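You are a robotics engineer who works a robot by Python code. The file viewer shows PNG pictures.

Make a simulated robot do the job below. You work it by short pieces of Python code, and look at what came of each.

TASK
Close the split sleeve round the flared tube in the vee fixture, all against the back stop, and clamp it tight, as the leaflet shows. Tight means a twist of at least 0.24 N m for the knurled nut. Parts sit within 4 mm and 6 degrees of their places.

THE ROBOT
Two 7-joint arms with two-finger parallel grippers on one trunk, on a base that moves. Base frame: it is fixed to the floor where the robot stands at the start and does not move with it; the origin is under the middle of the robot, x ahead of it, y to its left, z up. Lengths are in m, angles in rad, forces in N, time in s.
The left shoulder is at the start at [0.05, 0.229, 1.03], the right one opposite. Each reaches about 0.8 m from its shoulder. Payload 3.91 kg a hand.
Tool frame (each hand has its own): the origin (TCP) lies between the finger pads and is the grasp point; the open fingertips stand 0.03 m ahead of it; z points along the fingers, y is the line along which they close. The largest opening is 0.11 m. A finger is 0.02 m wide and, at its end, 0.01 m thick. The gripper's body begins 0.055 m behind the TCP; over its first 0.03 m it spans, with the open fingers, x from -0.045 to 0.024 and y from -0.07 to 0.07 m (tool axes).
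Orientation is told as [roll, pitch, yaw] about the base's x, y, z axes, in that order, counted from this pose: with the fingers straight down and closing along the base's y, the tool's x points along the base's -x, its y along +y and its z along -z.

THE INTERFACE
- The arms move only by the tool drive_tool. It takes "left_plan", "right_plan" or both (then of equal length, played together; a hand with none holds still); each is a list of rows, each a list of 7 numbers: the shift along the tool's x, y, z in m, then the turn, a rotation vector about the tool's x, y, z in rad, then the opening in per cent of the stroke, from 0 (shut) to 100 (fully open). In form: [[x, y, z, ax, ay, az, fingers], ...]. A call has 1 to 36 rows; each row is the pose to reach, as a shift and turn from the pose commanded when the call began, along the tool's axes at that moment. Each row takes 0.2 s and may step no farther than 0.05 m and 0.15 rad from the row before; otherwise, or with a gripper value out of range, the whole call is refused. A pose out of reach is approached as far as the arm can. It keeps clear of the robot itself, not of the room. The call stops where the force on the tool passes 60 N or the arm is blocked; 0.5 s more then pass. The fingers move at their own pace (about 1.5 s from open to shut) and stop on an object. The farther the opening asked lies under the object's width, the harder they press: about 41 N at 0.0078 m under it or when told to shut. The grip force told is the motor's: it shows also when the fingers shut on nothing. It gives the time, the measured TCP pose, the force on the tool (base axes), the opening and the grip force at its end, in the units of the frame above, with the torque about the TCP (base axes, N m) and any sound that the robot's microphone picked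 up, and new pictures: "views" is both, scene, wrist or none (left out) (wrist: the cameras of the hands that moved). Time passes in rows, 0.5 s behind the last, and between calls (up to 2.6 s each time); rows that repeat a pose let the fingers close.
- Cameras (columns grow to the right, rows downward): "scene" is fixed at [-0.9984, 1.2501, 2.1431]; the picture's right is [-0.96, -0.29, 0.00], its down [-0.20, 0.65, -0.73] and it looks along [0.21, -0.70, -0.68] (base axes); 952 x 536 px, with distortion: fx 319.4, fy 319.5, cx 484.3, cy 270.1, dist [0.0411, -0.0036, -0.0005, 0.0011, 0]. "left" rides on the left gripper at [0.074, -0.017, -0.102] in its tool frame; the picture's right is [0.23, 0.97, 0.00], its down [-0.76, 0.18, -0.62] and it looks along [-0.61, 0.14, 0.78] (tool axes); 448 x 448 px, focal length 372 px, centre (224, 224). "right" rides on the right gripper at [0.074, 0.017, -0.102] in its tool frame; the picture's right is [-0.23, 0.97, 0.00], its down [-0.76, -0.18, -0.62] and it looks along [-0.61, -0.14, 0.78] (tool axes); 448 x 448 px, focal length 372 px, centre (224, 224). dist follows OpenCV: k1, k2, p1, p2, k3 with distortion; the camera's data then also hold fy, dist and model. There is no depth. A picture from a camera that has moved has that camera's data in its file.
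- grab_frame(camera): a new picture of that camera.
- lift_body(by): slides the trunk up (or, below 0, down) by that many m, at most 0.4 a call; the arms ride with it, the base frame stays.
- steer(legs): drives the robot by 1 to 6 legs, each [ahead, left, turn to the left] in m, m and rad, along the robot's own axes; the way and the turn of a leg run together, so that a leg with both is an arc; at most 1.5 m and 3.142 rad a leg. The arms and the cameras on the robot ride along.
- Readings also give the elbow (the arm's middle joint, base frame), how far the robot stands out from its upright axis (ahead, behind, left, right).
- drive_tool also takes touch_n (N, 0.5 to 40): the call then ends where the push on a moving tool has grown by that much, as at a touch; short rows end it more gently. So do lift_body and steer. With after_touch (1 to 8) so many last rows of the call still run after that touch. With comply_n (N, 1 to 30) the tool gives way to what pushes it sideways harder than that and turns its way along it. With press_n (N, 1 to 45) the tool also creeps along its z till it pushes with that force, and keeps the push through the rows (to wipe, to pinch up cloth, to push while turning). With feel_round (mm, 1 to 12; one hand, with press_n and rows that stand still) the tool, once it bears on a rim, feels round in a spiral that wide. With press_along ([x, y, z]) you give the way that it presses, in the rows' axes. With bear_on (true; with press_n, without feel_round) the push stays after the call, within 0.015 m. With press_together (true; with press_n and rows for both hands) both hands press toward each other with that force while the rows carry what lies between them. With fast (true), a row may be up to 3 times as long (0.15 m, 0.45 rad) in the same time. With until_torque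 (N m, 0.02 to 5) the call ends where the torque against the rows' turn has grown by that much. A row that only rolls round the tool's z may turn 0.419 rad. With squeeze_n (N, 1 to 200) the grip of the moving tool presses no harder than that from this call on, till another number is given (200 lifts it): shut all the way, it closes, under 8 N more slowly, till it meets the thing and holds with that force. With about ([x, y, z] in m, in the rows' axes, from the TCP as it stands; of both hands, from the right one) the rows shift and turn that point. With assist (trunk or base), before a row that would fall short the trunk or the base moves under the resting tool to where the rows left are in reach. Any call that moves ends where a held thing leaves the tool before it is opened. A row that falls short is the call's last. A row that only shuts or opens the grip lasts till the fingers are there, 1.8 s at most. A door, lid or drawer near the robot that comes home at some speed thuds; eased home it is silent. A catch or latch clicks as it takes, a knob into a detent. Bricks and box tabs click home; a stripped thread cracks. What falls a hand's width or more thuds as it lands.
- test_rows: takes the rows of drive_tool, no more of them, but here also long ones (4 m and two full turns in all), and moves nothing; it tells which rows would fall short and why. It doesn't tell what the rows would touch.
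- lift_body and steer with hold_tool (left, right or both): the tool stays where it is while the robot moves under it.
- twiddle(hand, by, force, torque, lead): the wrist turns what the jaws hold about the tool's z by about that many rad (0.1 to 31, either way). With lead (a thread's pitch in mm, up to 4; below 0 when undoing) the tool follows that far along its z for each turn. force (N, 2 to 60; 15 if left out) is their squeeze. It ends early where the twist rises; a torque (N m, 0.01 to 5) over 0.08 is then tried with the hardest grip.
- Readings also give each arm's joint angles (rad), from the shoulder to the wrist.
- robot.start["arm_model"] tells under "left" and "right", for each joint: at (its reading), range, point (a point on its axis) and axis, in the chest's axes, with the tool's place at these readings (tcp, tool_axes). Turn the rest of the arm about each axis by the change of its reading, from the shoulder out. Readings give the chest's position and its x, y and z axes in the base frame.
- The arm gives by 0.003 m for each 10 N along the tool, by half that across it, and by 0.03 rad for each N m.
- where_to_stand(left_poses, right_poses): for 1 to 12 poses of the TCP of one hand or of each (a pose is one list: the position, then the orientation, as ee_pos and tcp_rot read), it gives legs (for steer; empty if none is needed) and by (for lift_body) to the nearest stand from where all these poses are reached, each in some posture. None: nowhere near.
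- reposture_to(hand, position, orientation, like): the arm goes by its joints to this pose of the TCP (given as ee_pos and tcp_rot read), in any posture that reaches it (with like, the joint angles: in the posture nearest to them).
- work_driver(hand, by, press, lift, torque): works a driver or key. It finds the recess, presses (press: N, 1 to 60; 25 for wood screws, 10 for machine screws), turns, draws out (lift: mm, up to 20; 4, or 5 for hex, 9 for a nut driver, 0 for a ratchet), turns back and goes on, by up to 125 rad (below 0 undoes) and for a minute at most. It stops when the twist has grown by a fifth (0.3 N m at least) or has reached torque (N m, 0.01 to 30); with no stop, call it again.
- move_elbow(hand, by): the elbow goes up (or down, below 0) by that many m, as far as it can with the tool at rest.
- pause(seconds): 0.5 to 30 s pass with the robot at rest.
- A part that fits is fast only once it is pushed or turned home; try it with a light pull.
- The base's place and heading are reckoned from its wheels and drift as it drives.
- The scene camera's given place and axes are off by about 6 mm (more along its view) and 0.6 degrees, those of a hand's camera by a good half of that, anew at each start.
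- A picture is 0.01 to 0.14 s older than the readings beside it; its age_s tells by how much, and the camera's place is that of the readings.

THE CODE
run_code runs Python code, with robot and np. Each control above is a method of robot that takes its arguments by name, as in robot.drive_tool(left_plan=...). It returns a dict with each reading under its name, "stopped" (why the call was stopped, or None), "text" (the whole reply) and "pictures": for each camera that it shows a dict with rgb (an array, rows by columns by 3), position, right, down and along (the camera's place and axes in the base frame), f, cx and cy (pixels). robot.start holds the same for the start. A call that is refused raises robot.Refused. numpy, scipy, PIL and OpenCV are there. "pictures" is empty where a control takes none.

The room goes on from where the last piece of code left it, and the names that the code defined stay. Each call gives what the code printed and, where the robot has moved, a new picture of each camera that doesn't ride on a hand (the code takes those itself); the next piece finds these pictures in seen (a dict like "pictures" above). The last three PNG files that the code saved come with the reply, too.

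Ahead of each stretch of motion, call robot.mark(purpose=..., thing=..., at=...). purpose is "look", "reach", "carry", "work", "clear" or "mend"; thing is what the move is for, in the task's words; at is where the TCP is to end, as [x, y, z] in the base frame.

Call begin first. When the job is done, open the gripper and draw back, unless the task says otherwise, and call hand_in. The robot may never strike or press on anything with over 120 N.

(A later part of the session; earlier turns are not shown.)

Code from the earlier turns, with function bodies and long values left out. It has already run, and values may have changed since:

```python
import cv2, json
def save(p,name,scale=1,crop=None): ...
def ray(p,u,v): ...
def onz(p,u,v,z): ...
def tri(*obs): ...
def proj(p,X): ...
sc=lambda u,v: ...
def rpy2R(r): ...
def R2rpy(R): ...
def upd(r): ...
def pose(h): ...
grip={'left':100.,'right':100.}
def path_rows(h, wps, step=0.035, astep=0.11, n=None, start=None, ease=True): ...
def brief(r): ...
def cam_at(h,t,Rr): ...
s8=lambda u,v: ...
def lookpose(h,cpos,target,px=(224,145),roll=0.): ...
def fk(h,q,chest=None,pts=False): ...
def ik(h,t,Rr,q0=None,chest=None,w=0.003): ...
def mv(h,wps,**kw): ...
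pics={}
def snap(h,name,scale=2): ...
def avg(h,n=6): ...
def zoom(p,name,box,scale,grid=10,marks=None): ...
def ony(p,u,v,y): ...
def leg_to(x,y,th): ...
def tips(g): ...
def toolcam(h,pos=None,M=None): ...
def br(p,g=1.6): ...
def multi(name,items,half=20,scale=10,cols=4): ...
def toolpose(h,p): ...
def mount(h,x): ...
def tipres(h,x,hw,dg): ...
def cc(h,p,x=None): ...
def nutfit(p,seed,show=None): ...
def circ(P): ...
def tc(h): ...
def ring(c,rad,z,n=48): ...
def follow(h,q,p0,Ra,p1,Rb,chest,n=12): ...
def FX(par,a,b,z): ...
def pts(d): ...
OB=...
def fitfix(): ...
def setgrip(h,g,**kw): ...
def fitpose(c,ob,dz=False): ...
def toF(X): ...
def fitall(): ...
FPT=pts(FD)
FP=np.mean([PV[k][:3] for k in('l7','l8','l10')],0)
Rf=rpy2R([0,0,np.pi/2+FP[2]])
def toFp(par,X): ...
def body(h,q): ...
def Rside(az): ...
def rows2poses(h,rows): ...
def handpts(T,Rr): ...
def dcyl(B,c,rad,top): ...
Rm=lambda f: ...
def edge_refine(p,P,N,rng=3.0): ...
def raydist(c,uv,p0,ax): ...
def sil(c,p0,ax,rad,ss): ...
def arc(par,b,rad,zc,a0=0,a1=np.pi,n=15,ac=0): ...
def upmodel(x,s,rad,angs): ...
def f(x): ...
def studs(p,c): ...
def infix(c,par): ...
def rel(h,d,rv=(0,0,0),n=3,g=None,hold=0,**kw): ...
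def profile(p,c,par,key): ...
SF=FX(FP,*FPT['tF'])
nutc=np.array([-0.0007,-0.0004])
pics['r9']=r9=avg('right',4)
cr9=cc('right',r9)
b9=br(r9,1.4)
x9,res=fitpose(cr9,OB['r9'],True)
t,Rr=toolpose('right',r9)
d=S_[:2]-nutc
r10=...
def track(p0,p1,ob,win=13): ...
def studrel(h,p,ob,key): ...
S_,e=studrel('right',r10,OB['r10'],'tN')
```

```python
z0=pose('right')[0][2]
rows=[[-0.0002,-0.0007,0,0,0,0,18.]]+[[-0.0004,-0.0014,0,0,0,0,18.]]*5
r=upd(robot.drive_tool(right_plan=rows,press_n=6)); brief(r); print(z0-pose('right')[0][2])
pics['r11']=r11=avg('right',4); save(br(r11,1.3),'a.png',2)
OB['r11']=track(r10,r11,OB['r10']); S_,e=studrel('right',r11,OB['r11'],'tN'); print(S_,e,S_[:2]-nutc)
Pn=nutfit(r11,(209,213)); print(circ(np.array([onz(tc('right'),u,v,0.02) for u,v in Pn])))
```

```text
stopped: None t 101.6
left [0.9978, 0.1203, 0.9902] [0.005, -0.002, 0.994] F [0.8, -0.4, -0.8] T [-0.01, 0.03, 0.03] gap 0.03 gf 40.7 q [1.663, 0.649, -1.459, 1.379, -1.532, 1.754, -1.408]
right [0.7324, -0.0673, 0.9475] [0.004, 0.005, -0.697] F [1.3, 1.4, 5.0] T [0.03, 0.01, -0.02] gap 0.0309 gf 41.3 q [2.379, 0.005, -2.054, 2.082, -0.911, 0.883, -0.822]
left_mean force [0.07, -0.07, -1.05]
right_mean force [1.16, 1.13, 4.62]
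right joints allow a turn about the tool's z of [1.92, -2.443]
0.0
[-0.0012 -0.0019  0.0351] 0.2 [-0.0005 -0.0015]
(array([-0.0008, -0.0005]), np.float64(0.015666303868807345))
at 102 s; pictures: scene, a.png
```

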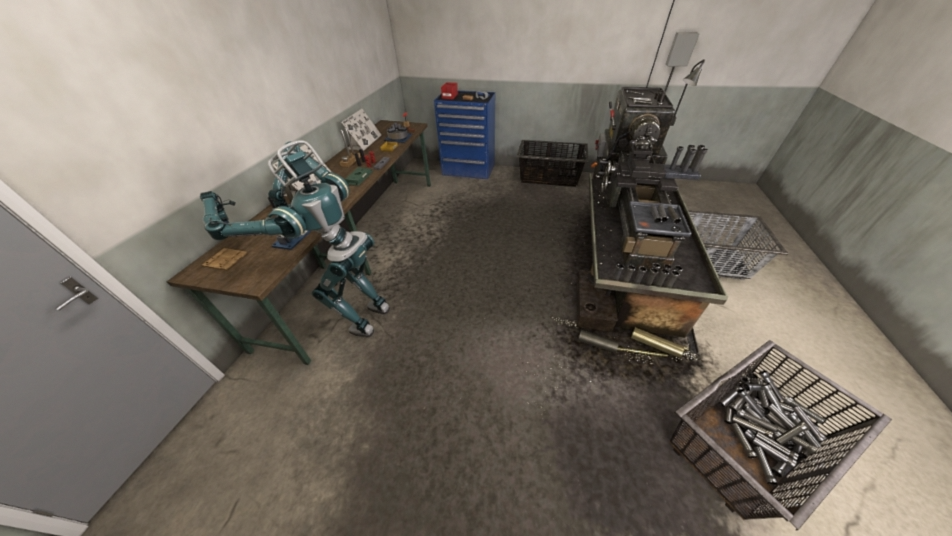

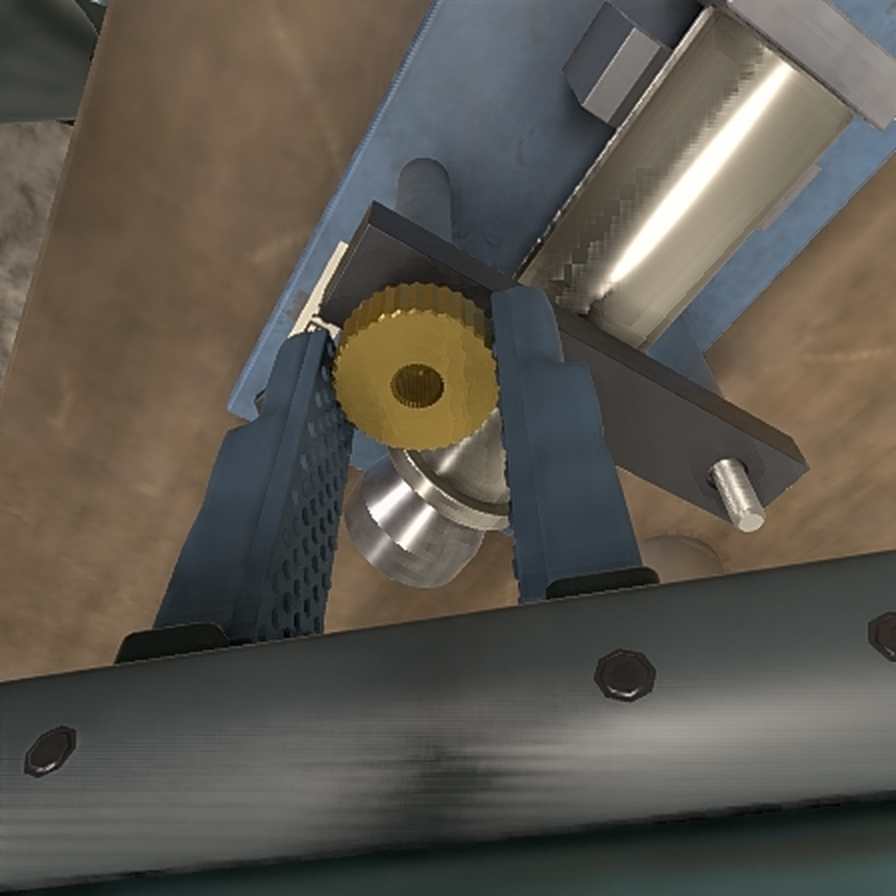

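```python
z0=pose('right')[0][2]
r=upd(robot.drive_tool(right_plan=[[0,0,0,0,0,0,18.]]*3,press_n=10,feel_round=3)); brief(r); print(z0-pose('right')[0][2]); print(r['text'][:400])
pics['r12']=r12=avg('right',4); save(br(r12,1.3),'a.png',2)
OB['r12']=track(r11,r12,OB['r11']); S_,e=studrel('right',r12,OB['r12'],'tN'); print(S_,e,S_[:2]-nutc)
Pn=nutfit(r12,(209,213)); print(circ(np.array([onz(tc('right'),u,v,0.02) for u,v in Pn])))
```

```text
stopped: stopped in row 3 (right hand): it sank and bears again, or is held from two sides; the commanded pose is now the measured one t 105.9
left [0.9978, 0.1201, 0.9902] [0.003, -0.002, 0.994] F [0.0, 0.0, -0.1] T [0.01, -0.01, 0.04] gap 0.03 gf 40.5 q [1.663, 0.649, -1.459, 1.379, -1.532, 1.754, -1.408]
right [0.7325, -0.0705, 0.9343] [-0.004, 0.0, -0.697] F [-0.8, 0.1, 0.1] T [0.03, -0.01, -0.02] gap 0.0309 gf 41.1 q [2.358, -0.01, -2.077, 2.086, -0.941, 0.862, -0.806]
left_mean force [0.11, -0.16, -0.87]
right_mean force [-0.23, 0.24, 5.9]
right joints allow a turn about the tool's z of [1.92, -2.443]
the right tool went since the first touch [0.0007, -0.0026, -0.013]
stopped in row 3 (right hand) it sank and bears again, or is held from two sides; the commanded pose is now the measured one
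0.01319999999999999
clock: 105.9
left_ee_pos: [0.9978, 0.1201, 0.9902]
left_tcp_rot: [0.003, -0.002, 0.994]
left_contact_force: [0.0, 0.0, -0.1]
left_mean force: [0.11, -0.16, -0.87]
left_torque: [0.01, -0.01, 0.04]
left_finger_gap: 0.03
left_grip_force: 40.5
left_joint angles: [1.663, 0.649, -1.459, 1.379, -1.532, 1.754, -1.408]
left_elbow: [0.765, 0.3032, 1.13]
right_ee_pos: [0.7325, -0.0705, 0.9343]
right_tcp_rot:
[0.001  0.     0.0217] 0.32 [0.0017 0.0004]
(array([-0.0007, -0.0005]), np.float64(0.01573649226059709))
at 106 s; pictures: scene, a.png
```

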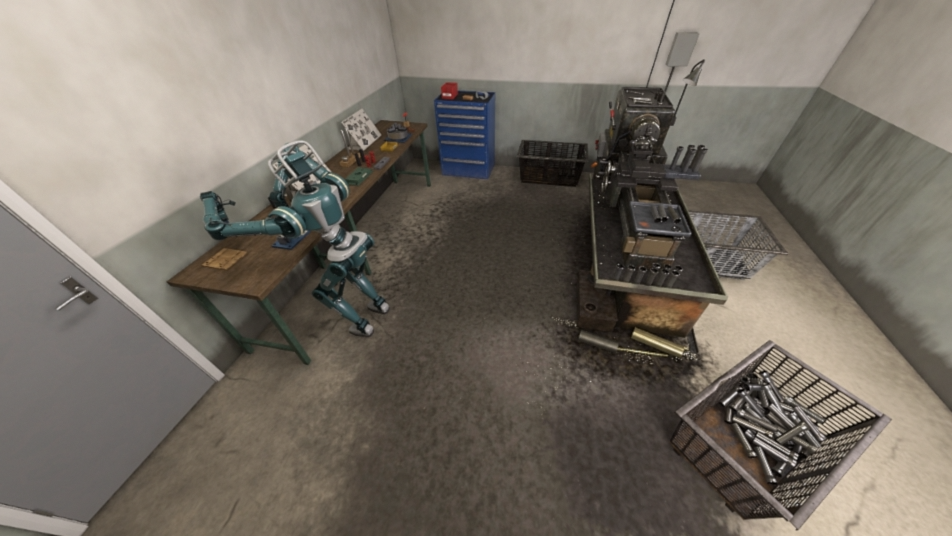

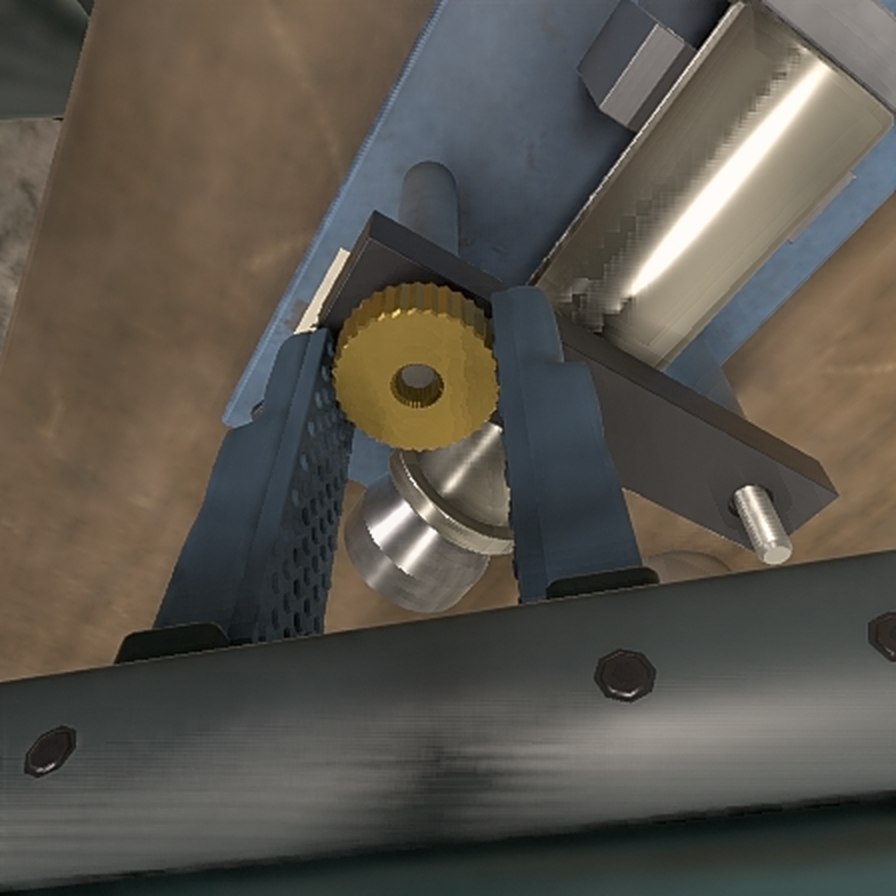

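```python
robot.mark(purpose='work',thing='knurled nut on the near stud',at=[0.7325,-0.0705,0.929])
z0=pose('right')[0][2]; za=toolpose('right',r12)[0][2]
rows=[[0,0,0,0,0,0,18.]]+[[0,0,0,0,0,float(k),18.] for k in np.linspace(0.3,1.8,6)]
r=upd(robot.drive_tool(right_plan=rows,press_n=6,until_torque=0.15)); brief(r); print(z0-pose('right')[0][2]); print(r['text'][:200])
pics['r13']=r13=avg('right',4); print(za-toolpose('right',r13)[0][2])
multi('a.png',[(br(r12,1.4),(208,190)),(br(r13,1.4),(208,190))],half=25,scale=12)
save(br(r13,1.3),'b.png',2)
```

```text
stopped: None t 107.8
left [0.9984, 0.1217, 0.99] [0.003, -0.002, 0.994] F [-0.5, 0.0, -0.8] T [0.0, 0.0, -0.01] gap 0.03 gf 41.3 q [1.662, 0.649, -1.459, 1.379, -1.532, 1.752, -1.408]
right [0.7311, -0.0687, 0.9356] [-0.004, -0.007, -2.491] F [-5.3, 1.0, 3.9] T [-0.02, 0.12, 0.05] gap 0.0309 gf 40.9 q [2.649, -0.213, -2.265, 2.089, -0.419, 0.625, 0.565]
right joints allow a turn about the tool's z of [0.349, -4.189]
-0.0012999999999999678
clock: 107.8
left_ee_pos: [0.9984, 0.1217, 0.99]
left_tcp_rot: [0.003, -0.002, 0.994]
left_contact_force: [-0.5, 0.0, -0.8]
left_torque: [0.0, 0.0, -0.01]
left_finger_gap: 0.03
left_grip_force: 41.3
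l
0.0014309282147267899
at 108 s; pictures: scene, a.png, b.png
```

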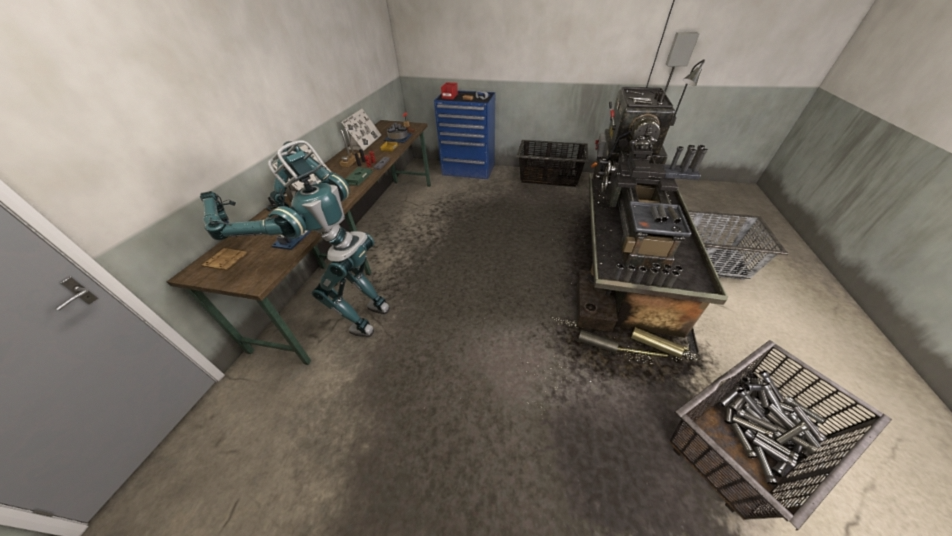

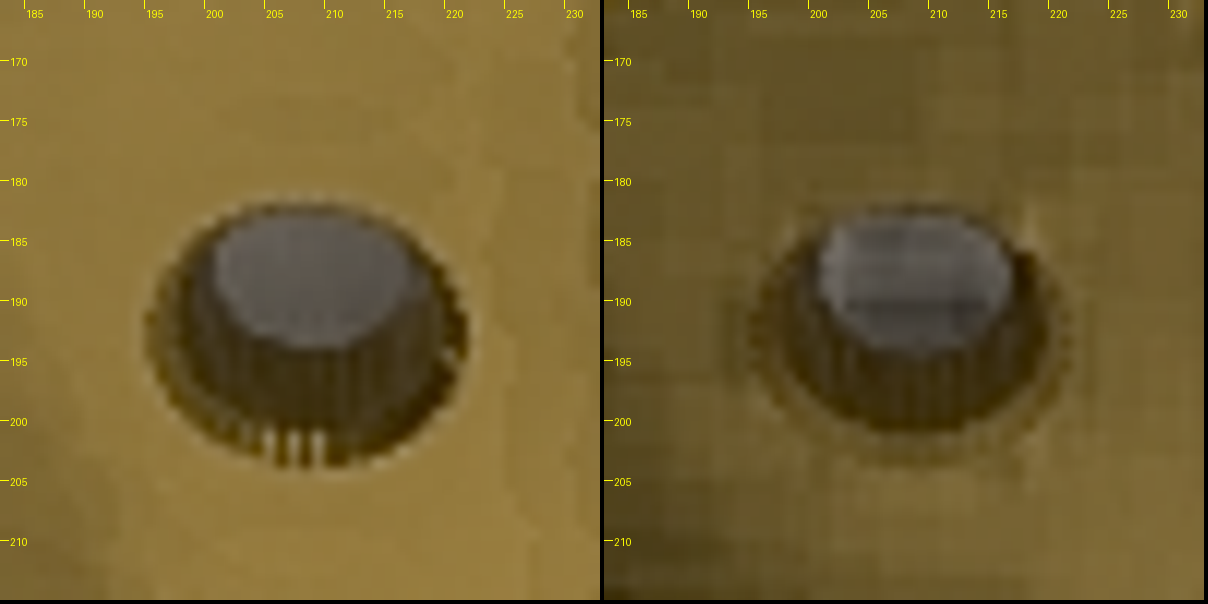

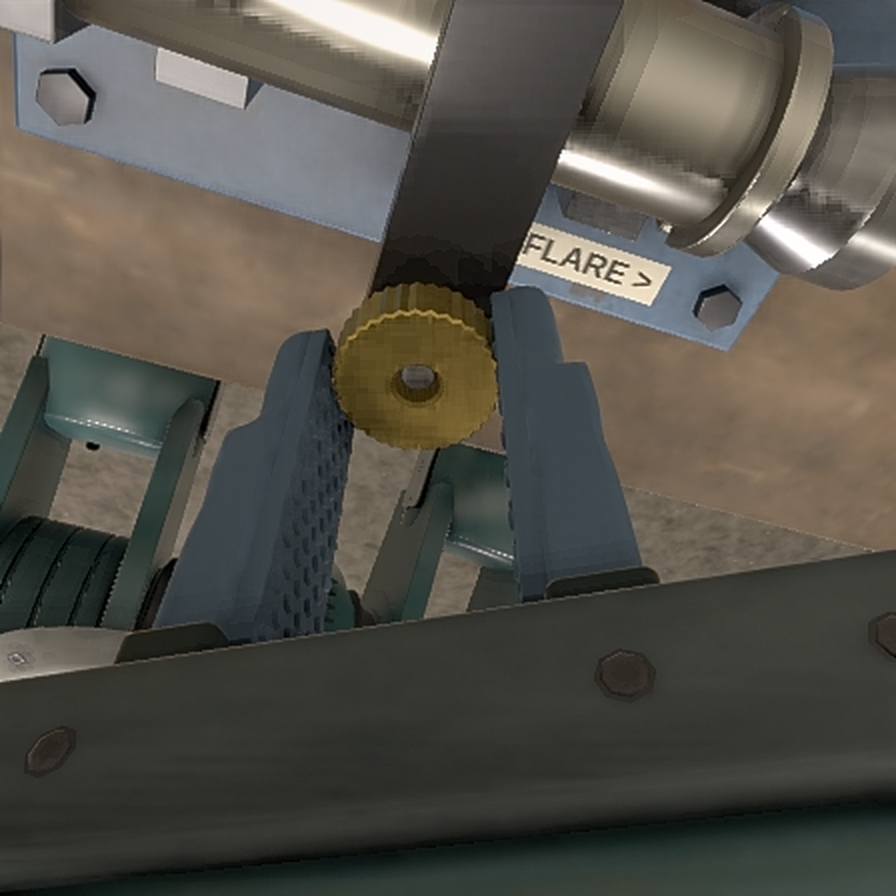

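```python
r=upd(robot.twiddle(hand='right',by=31,force=15,torque=0.35,lead=1.25)); brief(r); print(r['text'][:500])
pics['r14']=r14=avg('right',4); save(br(r14,1.3),'b.png',2)
```

```text
stopped: None t 167.2
left [0.9988, 0.1216, 0.9898] [0.005, -0.002, 0.994] F [-0.2, 0.4, -1.5] T [-0.01, 0.04, 0.05] gap 0.03 gf 41.0 q [1.665, 0.649, -1.457, 1.377, -1.531, 1.758, -1.408]
right [0.7316, -0.0695, 0.9302] [-0.008, -0.01, -2.496] F [-0.8, -0.2, 0.1] T [0.0, -0.03, -0.03] gap 0.0483 gf 0.3 q [1.785, 0.168, -1.658, 2.084, -1.398, 1.419, 1.248]
left_mean force [0.02, -0.11, -1.01]
right_mean force [0.01, 0.15, 0.21]
fingers rolled 15.708
strokes 6
clock: 167.2
left_ee_pos: [0.9988, 0.1216, 0.9898]
left_tcp_rot: [0.005, -0.002, 0.994]
left_contact_force: [-0.2, 0.4, -1.5]
left_mean force: [0.02, -0.11, -1.01]
left_torque: [-0.01, 0.04, 0.05]
left_finger_gap: 0.03
left_grip_force: 41.0
left_joint angles: [1.665, 0.649, -1.457, 1.377, -1.531, 1.758, -1.408]
left_elbow: [0.7664, 0.3035, 1.1245]
right_ee_pos: [0.7316, -0.0695, 0.9302]
right_tcp_rot: [-0.008, -0.01, -2.496]
right_contact_force: [-0.8, -0.2, 0.1]
right_mean force: [0.01, 0.15, 0
at 167 s; pictures: scene, b.png
```

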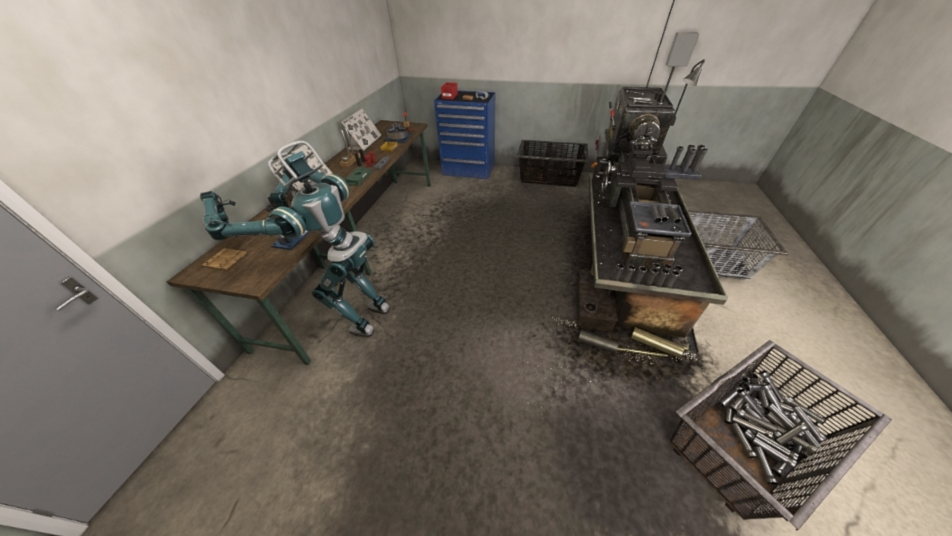

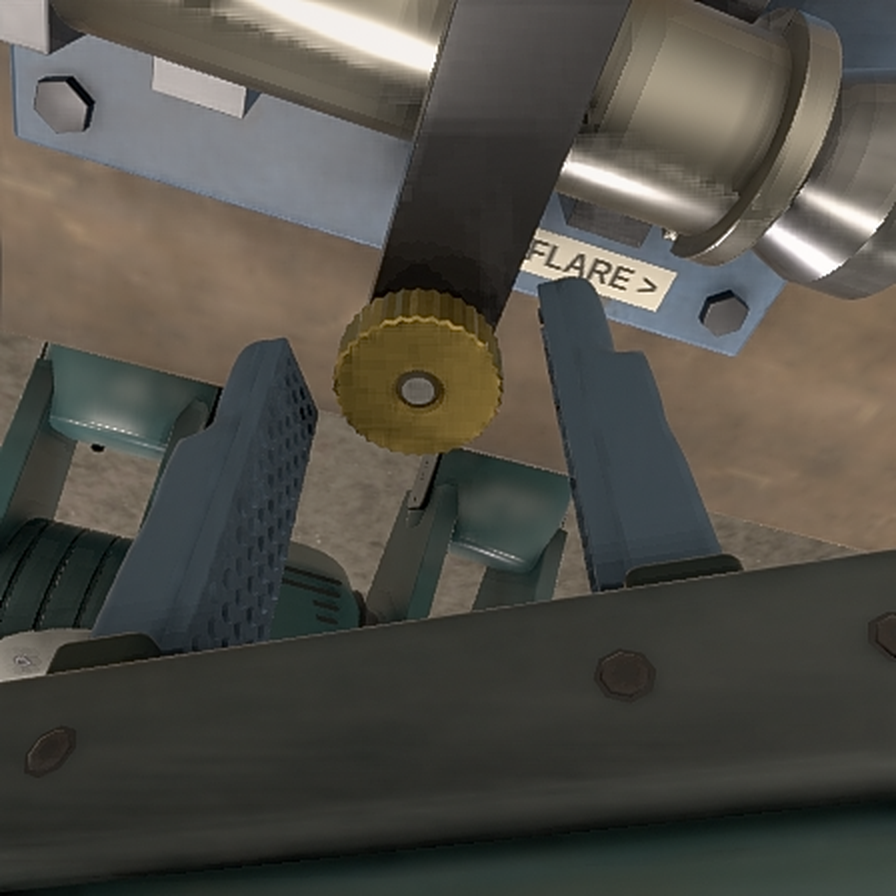

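```python
print(r['text'][500:])
print(r['right_elbow'])
def dleaf(p):
    a=np.array([0.76,-0.385,0.81]); b=np.array([0.913,-0.348,1.08]); u=np.clip(np.dot(p-a,b-a)/np.dot(b-a,b-a),0,1); return np.linalg.norm(p-(a+u*(b-a)))
print(dleaf(np.array(r['right_elbow'])))
```

```text
.21]
right_torque: [0.0, -0.03, -0.03]
right_finger_gap: 0.0483
right_grip_force: 0.3
right_joint angles: [1.785, 0.168, -1.658, 2.084, -1.398, 1.419, 1.248]
right_elbow: [0.8111, -0.3557, 1.1612]
trunk travel left (down, up): [-0.32, 0.183]
robot x, y, heading: [0.4583, -0.0968, -0.004]
stands out: [0.6, 0.295, 0.466, 0.321]
chest position: [0.459, -0.0961, 1.0977]
chest axes: [[1.0, -0.0018, -0.0001], [0.0018, 1.0, 0.0], [0.0001, 0.0, 1.0]]
fingers rolled: 15.708
strokes: 6
[0.8111, -0.3557, 1.1612]
0.13052333124771212
at 167 s; pictures: none, as the robot has not moved
```

```python
r=upd(robot.twiddle(hand='right',by=31,force=15,torque=0.35,lead=1.25)); brief(r); print(r['text'][:200]); print(r['right_elbow'])
pics['r15']=r15=avg('right',4); save(br(r15,1.3),'b.png',2)
```

```text
stopped: the twist at the wrist rose to the torque asked for t 224.1
left [0.9988, 0.1217, 0.9898] [0.005, -0.002, 0.994] F [0.6, -0.5, -0.6] T [-0.02, 0.01, -0.01] gap 0.03 gf 41.1 q [1.665, 0.649, -1.457, 1.377, -1.531, 1.758, -1.408]
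right [0.7321, -0.0679, 0.9285] [-0.009, -0.011, -2.296] F [0.3, -1.4, -0.6] T [0.01, -0.01, 0.0] gap 0.0483 gf 0.0 q [1.635, 0.168, -1.548, 2.08, -1.487, 1.566, 1.068]
left_mean force [0.01, -0.21, -0.41]
right_mean force [-0.12, 0.15, -0.26]
fingers rolled 8.465
strokes 6
clock: 224.1
left_ee_pos: [0.9988, 0.1217, 0.9898]
left_tcp_rot: [0.005, -0.002, 0.994]
left_contact_force: [0.6, -0.5, -0.6]
left_mean force: [0.01, -0.21, -0.41]
left_torque: [-0.02, 0.01, -0.01]
le
[0.8177, -0.3561, 1.1173]
at 224 s; pictures: scene, b.png
```

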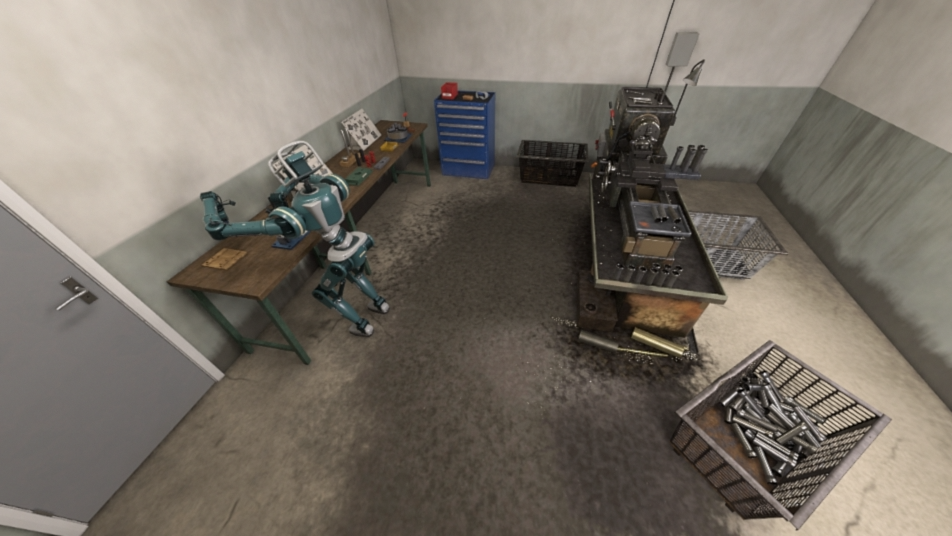

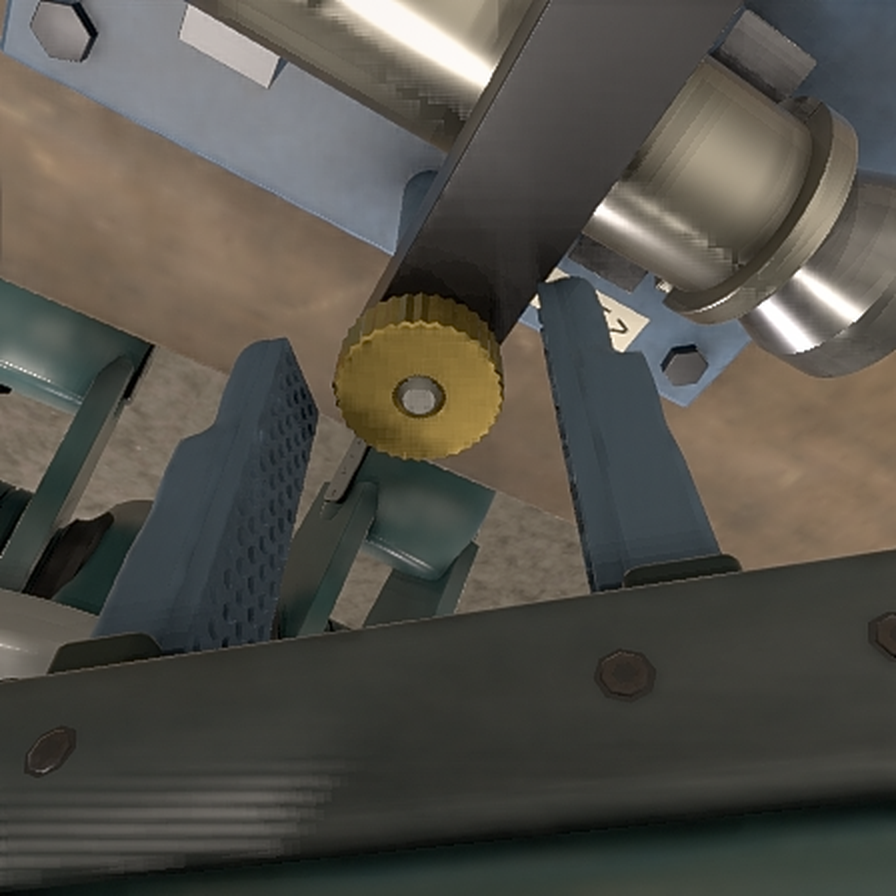

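```python
grip['right']=44.
tR_,RR_=pose('right'); RR0=rpy2R([0,0,-2.2])
wR=[(tR_+[0,0,0.06],RR0,44),([0.725,-0.18,1.03],RR0,50),([0.72,-0.39,1.04],RR0,60)]
n=12; rr=path_rows('right',wR,n=n)
wL=[([0.90,0.02,1.0],rpy2R([0,0,1.4]),18),([SF[0],SF[1],0.992],Rf,18)]
rl=path_rows('left',wL,n=10)
rl=[[0,0,0,0,0,0,18.]]*5+rl; rr=rr+[rr[-1]]*3
tr=robot.test_rows(left_plan=rl,right_plan=rr)['text']; print(tr)
print([round(float(np.linalg.norm(a[0]-b[0])),3) for a,b in zip(rows2poses('left',rl),rows2poses('right',rr))])
robot.mark(purpose='carry',thing='knurled nut onto the far stud',at=[float(SF[0]),float(SF[1]),0.936])
if 'fall short' not in tr:
    r=upd(robot.drive_tool(left_plan=rl,right_plan=rr)); grip['right']=60.; brief(r); print(r['left_elbow'],r['right_elbow'])
    pics['l36']=l36=avg('left',4); cl36=cc('left',l36)
    zoom(br(l36,1.3),'a.png',(0,0,448,330),3,grid=20,marks=proj(cl36,np.array([FX(FP,*v) for k,v in FPT.items()])))
```

```text
every row is in reach
[0.329, 0.327, 0.344, 0.367, 0.393, 0.401, 0.407, 0.412, 0.415, 0.416, 0.416, 0.414, 0.391, 0.37, 0.352]
stopped: None t 227.4
left [0.8257, -0.0574, 0.9906] [-0.002, -0.002, 1.67] F [0.4, 0.1, -0.6] T [-0.01, -0.01, 0.0] gap 0.03 gf 40.8 q [1.698, 0.41, -1.431, 1.936, -1.395, 1.71, 0.077]
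right [0.721, -0.3916, 1.0408] [-0.004, -0.002, -2.198] F [0.2, 0.0, 1.1] T [0.0, 0.02, -0.02] gap 0.0663 gf 0.0 q [1.669, 1.398, -1.084, 2.396, -1.105, 1.943, 0.145]
left joints allow a turn about the tool's z of [2.967, -2.967]
right joints allow a turn about the tool's z of [2.793, -3.142]
[0.7987, 0.2386, 1.1354] [0.5767, -0.6271, 1.1128]
at 227 s; pictures: scene, a.png
```

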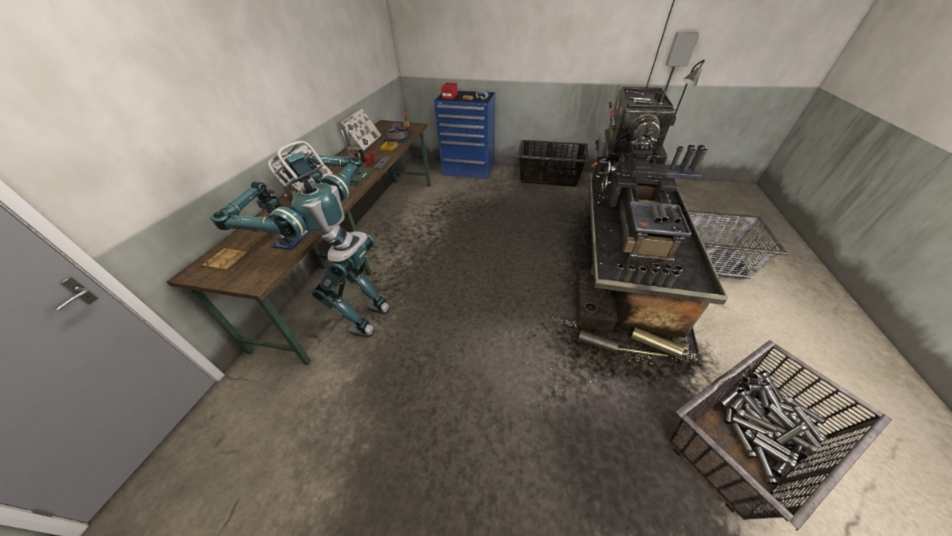

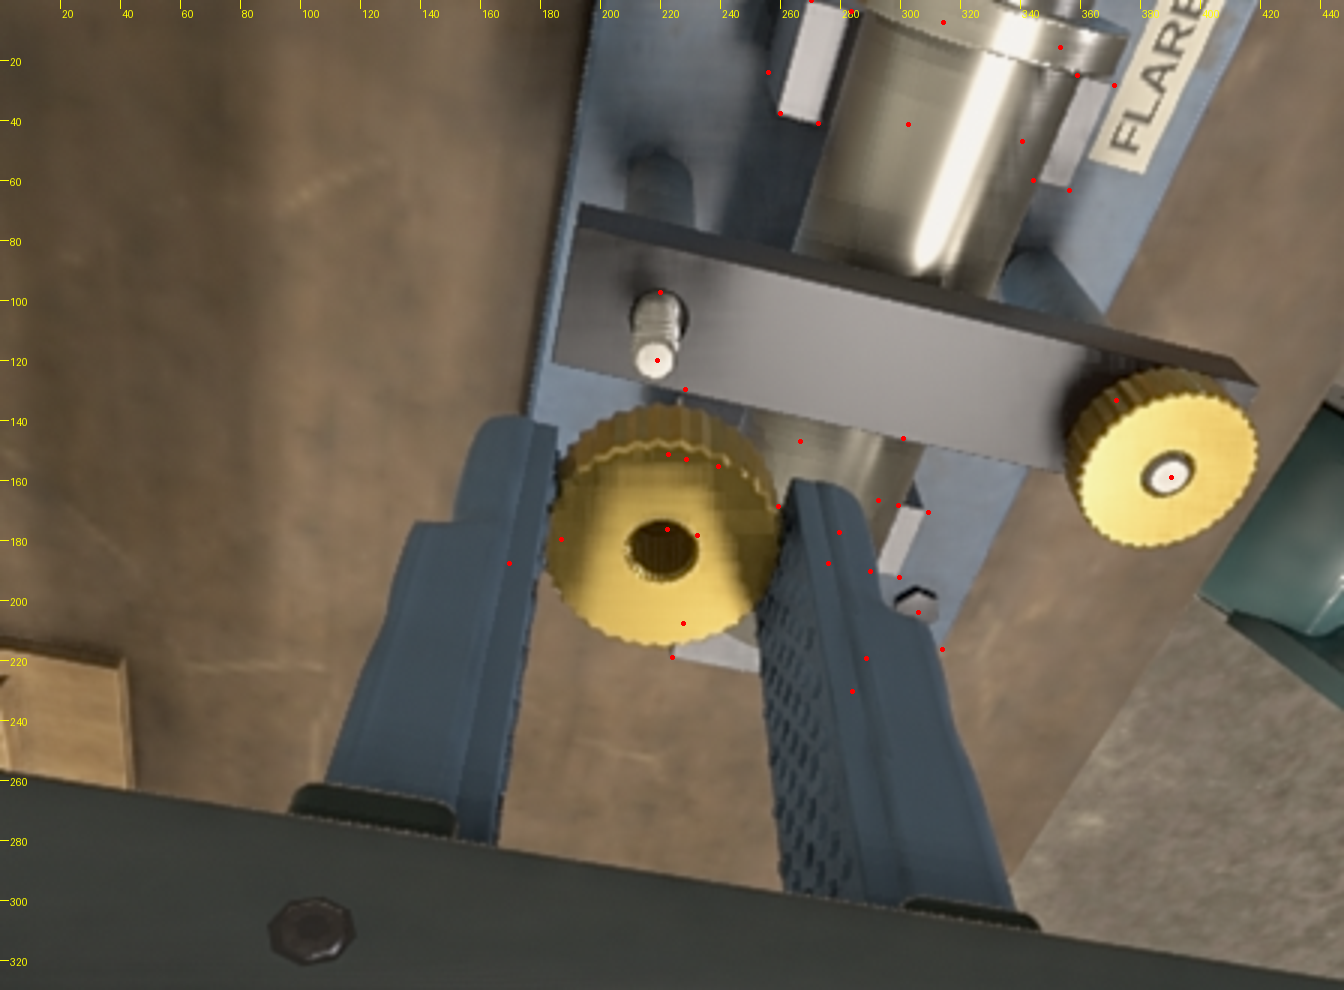

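```python
b36=br(l36,1.3)
multi('a.png',[(b36,(218,112)),(b36,(389,157)),(b36,(268,28)),(b36,(358,48)),(b36,(302,182)),(b36,(221,182))],half=24,scale=10,cols=3)
```

```text
at 227 s; pictures: a.png
```

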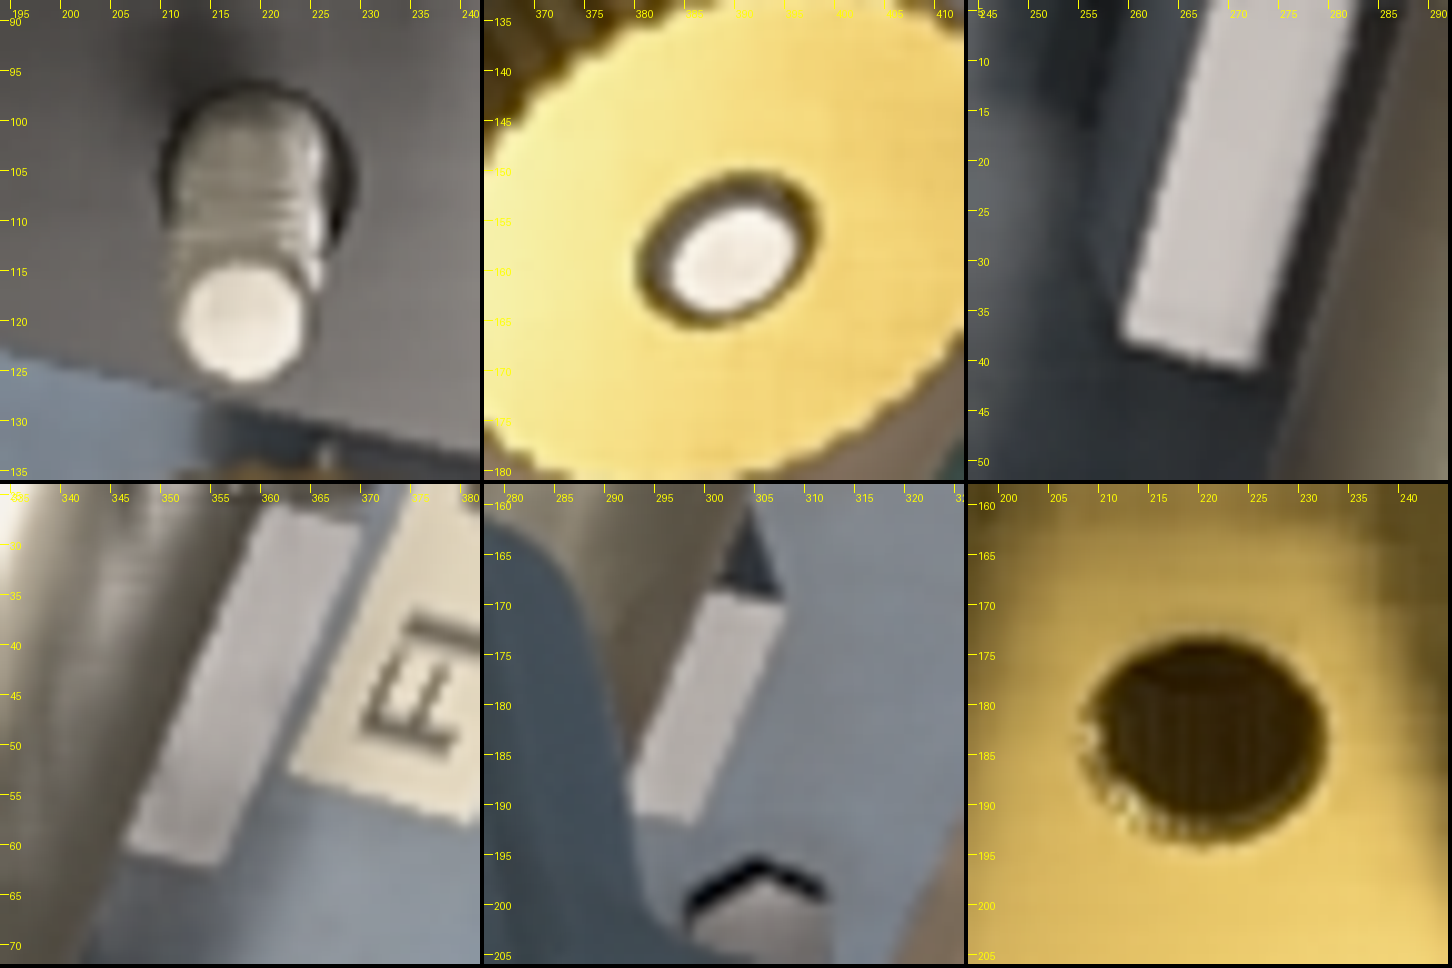

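```python
OB['l36']=dict(tF=(218.2,120),tN=(389.8,158.7),v2lF=(259,38),v2lf=(272.8,41.3),v2lN=(356,62.5),v2rN=(370.5,28.2),v1rN=(308.3,170),v1lN=(298.8,192.2))
S_,e=studrel('left',l36,OB['l36'],'tF'); nutl=onz(tc('left'),220.5,183.4,0.019)[:2]; print(S_,e,nutl,onz(tc('left'),218.2,120,S_[2]))
d=S_[:2]-nutl
r=rel('left',(d[0],d[1],S_[2]-0.035-0.004),n=4)
pics['l37']=l37=avg('left',4); cl37=cc('left',l37); b37=br(l37,1.3)
allm=proj(cl37,np.array([FX(FP,*v) for k,v in FPT.items()]))
pk={k:proj(cl37,FX(FP,*FPT[k]))[0] for k in('tN','v2lF','v2lN','v1rN','v1lN','bNL')}; print(pk)
multi('a.png',[(b37,v,allm) for v in pk.values()],half=24,scale=10,cols=3); save(b37,'b.png',2)
```

```text
[ 0.0014 -0.0017  0.0783] 0.36 [0.001  0.0001] [ 0.0012 -0.0017  0.0783]
stopped: None t 228.6
left [0.8281, -0.0596, 0.9517] [-0.002, -0.003, 1.668] F [-0.1, -0.2, -1.0] T [0.02, -0.01, -0.02] gap 0.03 gf 41.1 q [1.637, 0.414, -1.499, 1.951, -1.478, 1.642, 0.072]
right [0.7211, -0.3915, 1.0408] [-0.004, -0.002, -2.198] F [0.4, 0.6, 0.2] T [0.02, -0.01, -0.01] gap 0.0663 gf 0.0 q [1.665, 1.401, -1.086, 2.4, -1.108, 1.937, 0.143]
left joints allow a turn about the tool's z of [2.967, -2.967]
{'tN': array([420.4837, 204.5806]), 'v2lF': array([268.007 ,  62.0454]), 'v2lN': array([377.1814,  89.6547]), 'v1rN': array([321.1572, 204.1999]), 'v1lN': array([310.1359, 226.7335]), 'bNL': array([315.3129, 233.6906])}
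at 229 s; pictures: scene, a.png, b.png
```

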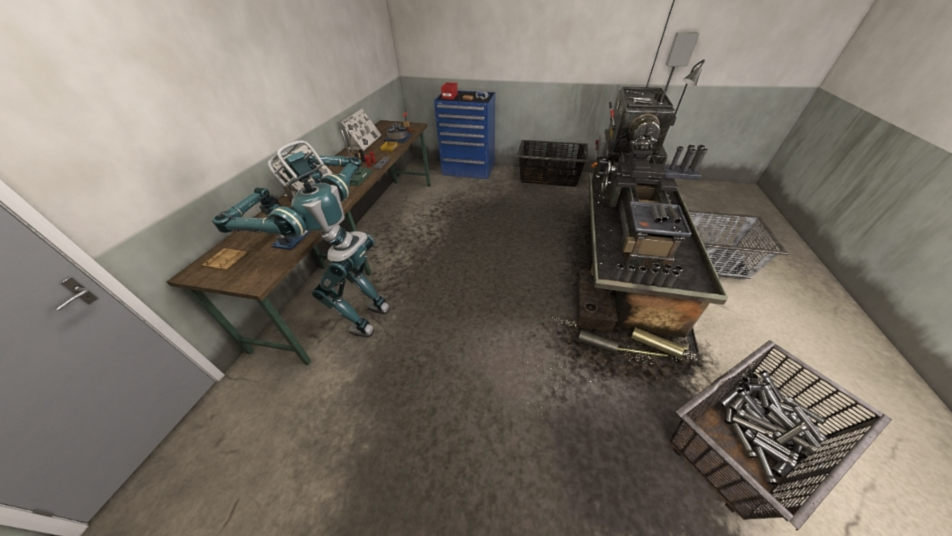

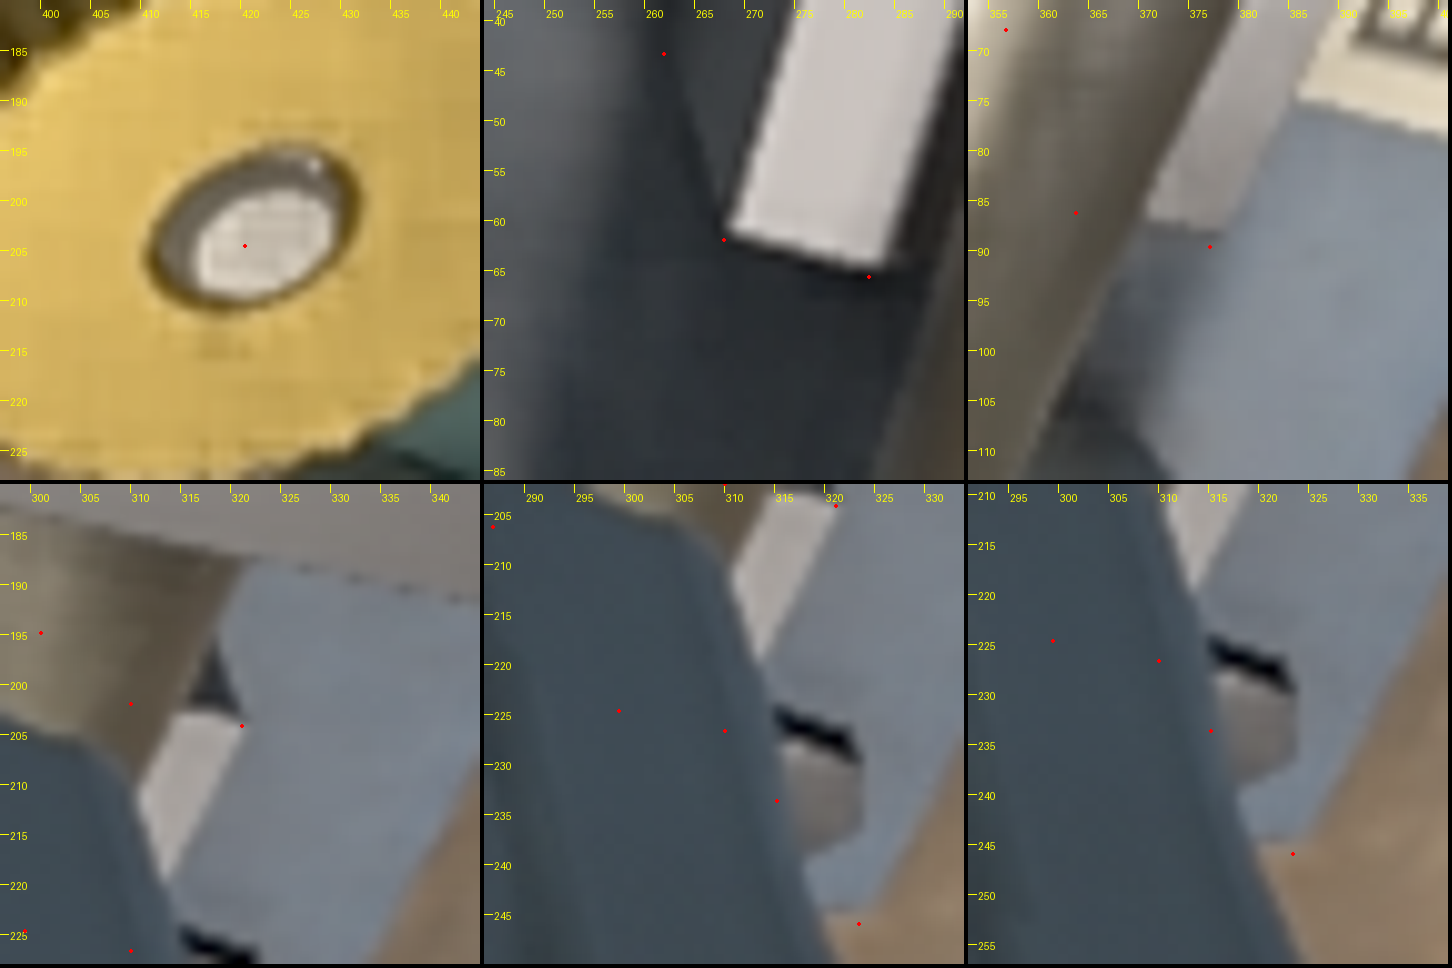

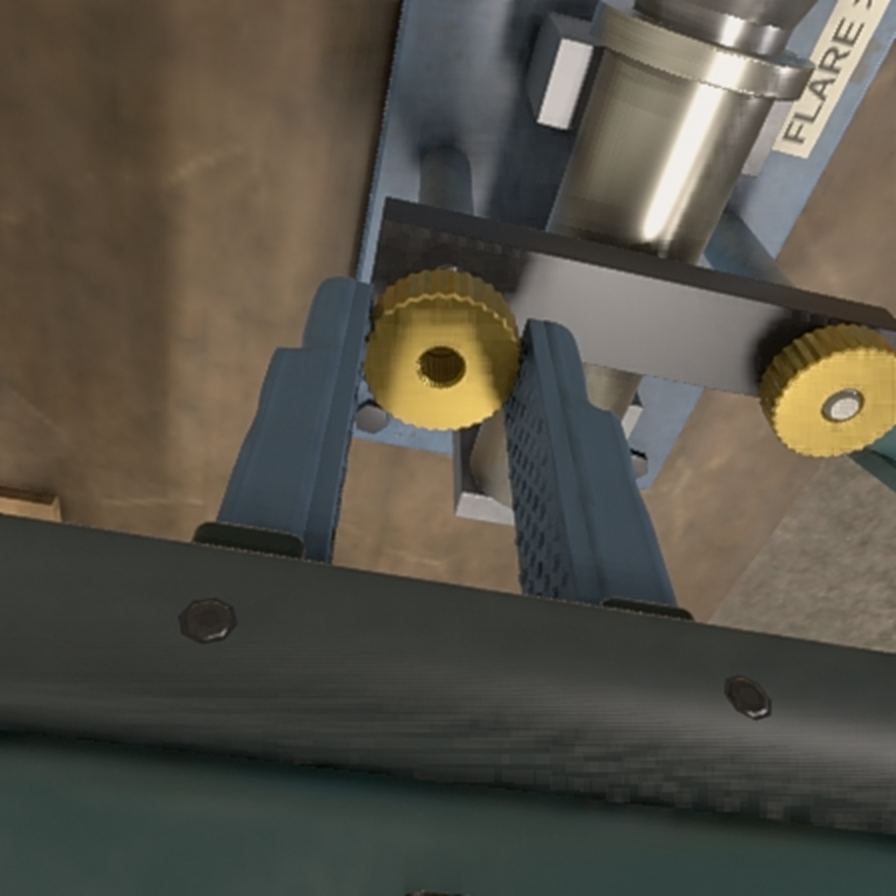

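```python
OB['l37']=dict(tN=(422.5,204.3),v2lF=(268,61.2),v2lf=(283.5,64.8),v2lN=(378.3,88.3),v1rN=(321.6,203.7),pNL=(324.5,245.3),sFo=(227.5,257.5),sFi=(231,245.5),v2rF=(279.7,19))
S_,e=studrel('left',l37,OB['l37'],'tF'); d=S_[:2]-nutl; print(S_,e,d)
if np.abs(d).max()<0.003 and e<1:
    z0=pose('left')[0][2]; d=0.8*d
    rows=[[float(d[0]),float(d[1]),float(z),0,0,0,18.] for z in [0.0005,0.002,0.0035,0.005,0.0065,0.008,0.010,0.012,0.014,0.016,0.018,0.020,0.022]]
    r=upd(robot.drive_tool(left_plan=rows,touch_n=5)); brief(r); print(z0-pose('left')[0][2],toF(pose('left')[0]))
    pics['l38']=l38=avg('left',4); save(br(l38,1.3),'a.png',2)
    OB['l38']=track(l37,l38,OB['l37']); S_,e=studrel('left',l38,OB['l38'],'tF'); print(S_,e,S_[:2]-nutl,len(OB['l38']))
```

```text
[-0.0009  0.0011  0.039 ] 0.4 [-0.0019  0.001 ]
stopped: stopped in row 12 (left hand): the force on the tool changed by as much as was asked; the commanded pose now lies on the row's line, as far along as the tool got t 231.5
left [0.8269, -0.059, 0.938] [0.0, -0.001, 1.668] F [0.2, -0.6, 0.4] T [-0.05, 0.0, 0.0] gap 0.03 gf 41.5 q [1.613, 0.419, -1.518, 1.96, -1.51, 1.623, 0.073]
right [0.721, -0.3915, 1.0408] [-0.005, -0.002, -2.198] F [-0.5, -0.3, 0.7] T [-0.01, -0.02, 0.0] gap 0.0663 gf 0.0 q [1.665, 1.401, -1.086, 2.4, -1.108, 1.937, 0.143]
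left joints allow a turn about the tool's z of [2.967, -2.967]
stopped in row 12 (left hand) the force on the tool changed by as much as was asked; the commanded pose now lies on the row's line, as far along as the tool got
0.013700000000000045 [0.0478 0.0822 0.938 ]
[-0.0005  0.0003  0.0256] 0.48 [-0.0015  0.0002] 8
at 231 s; pictures: scene, a.png
```

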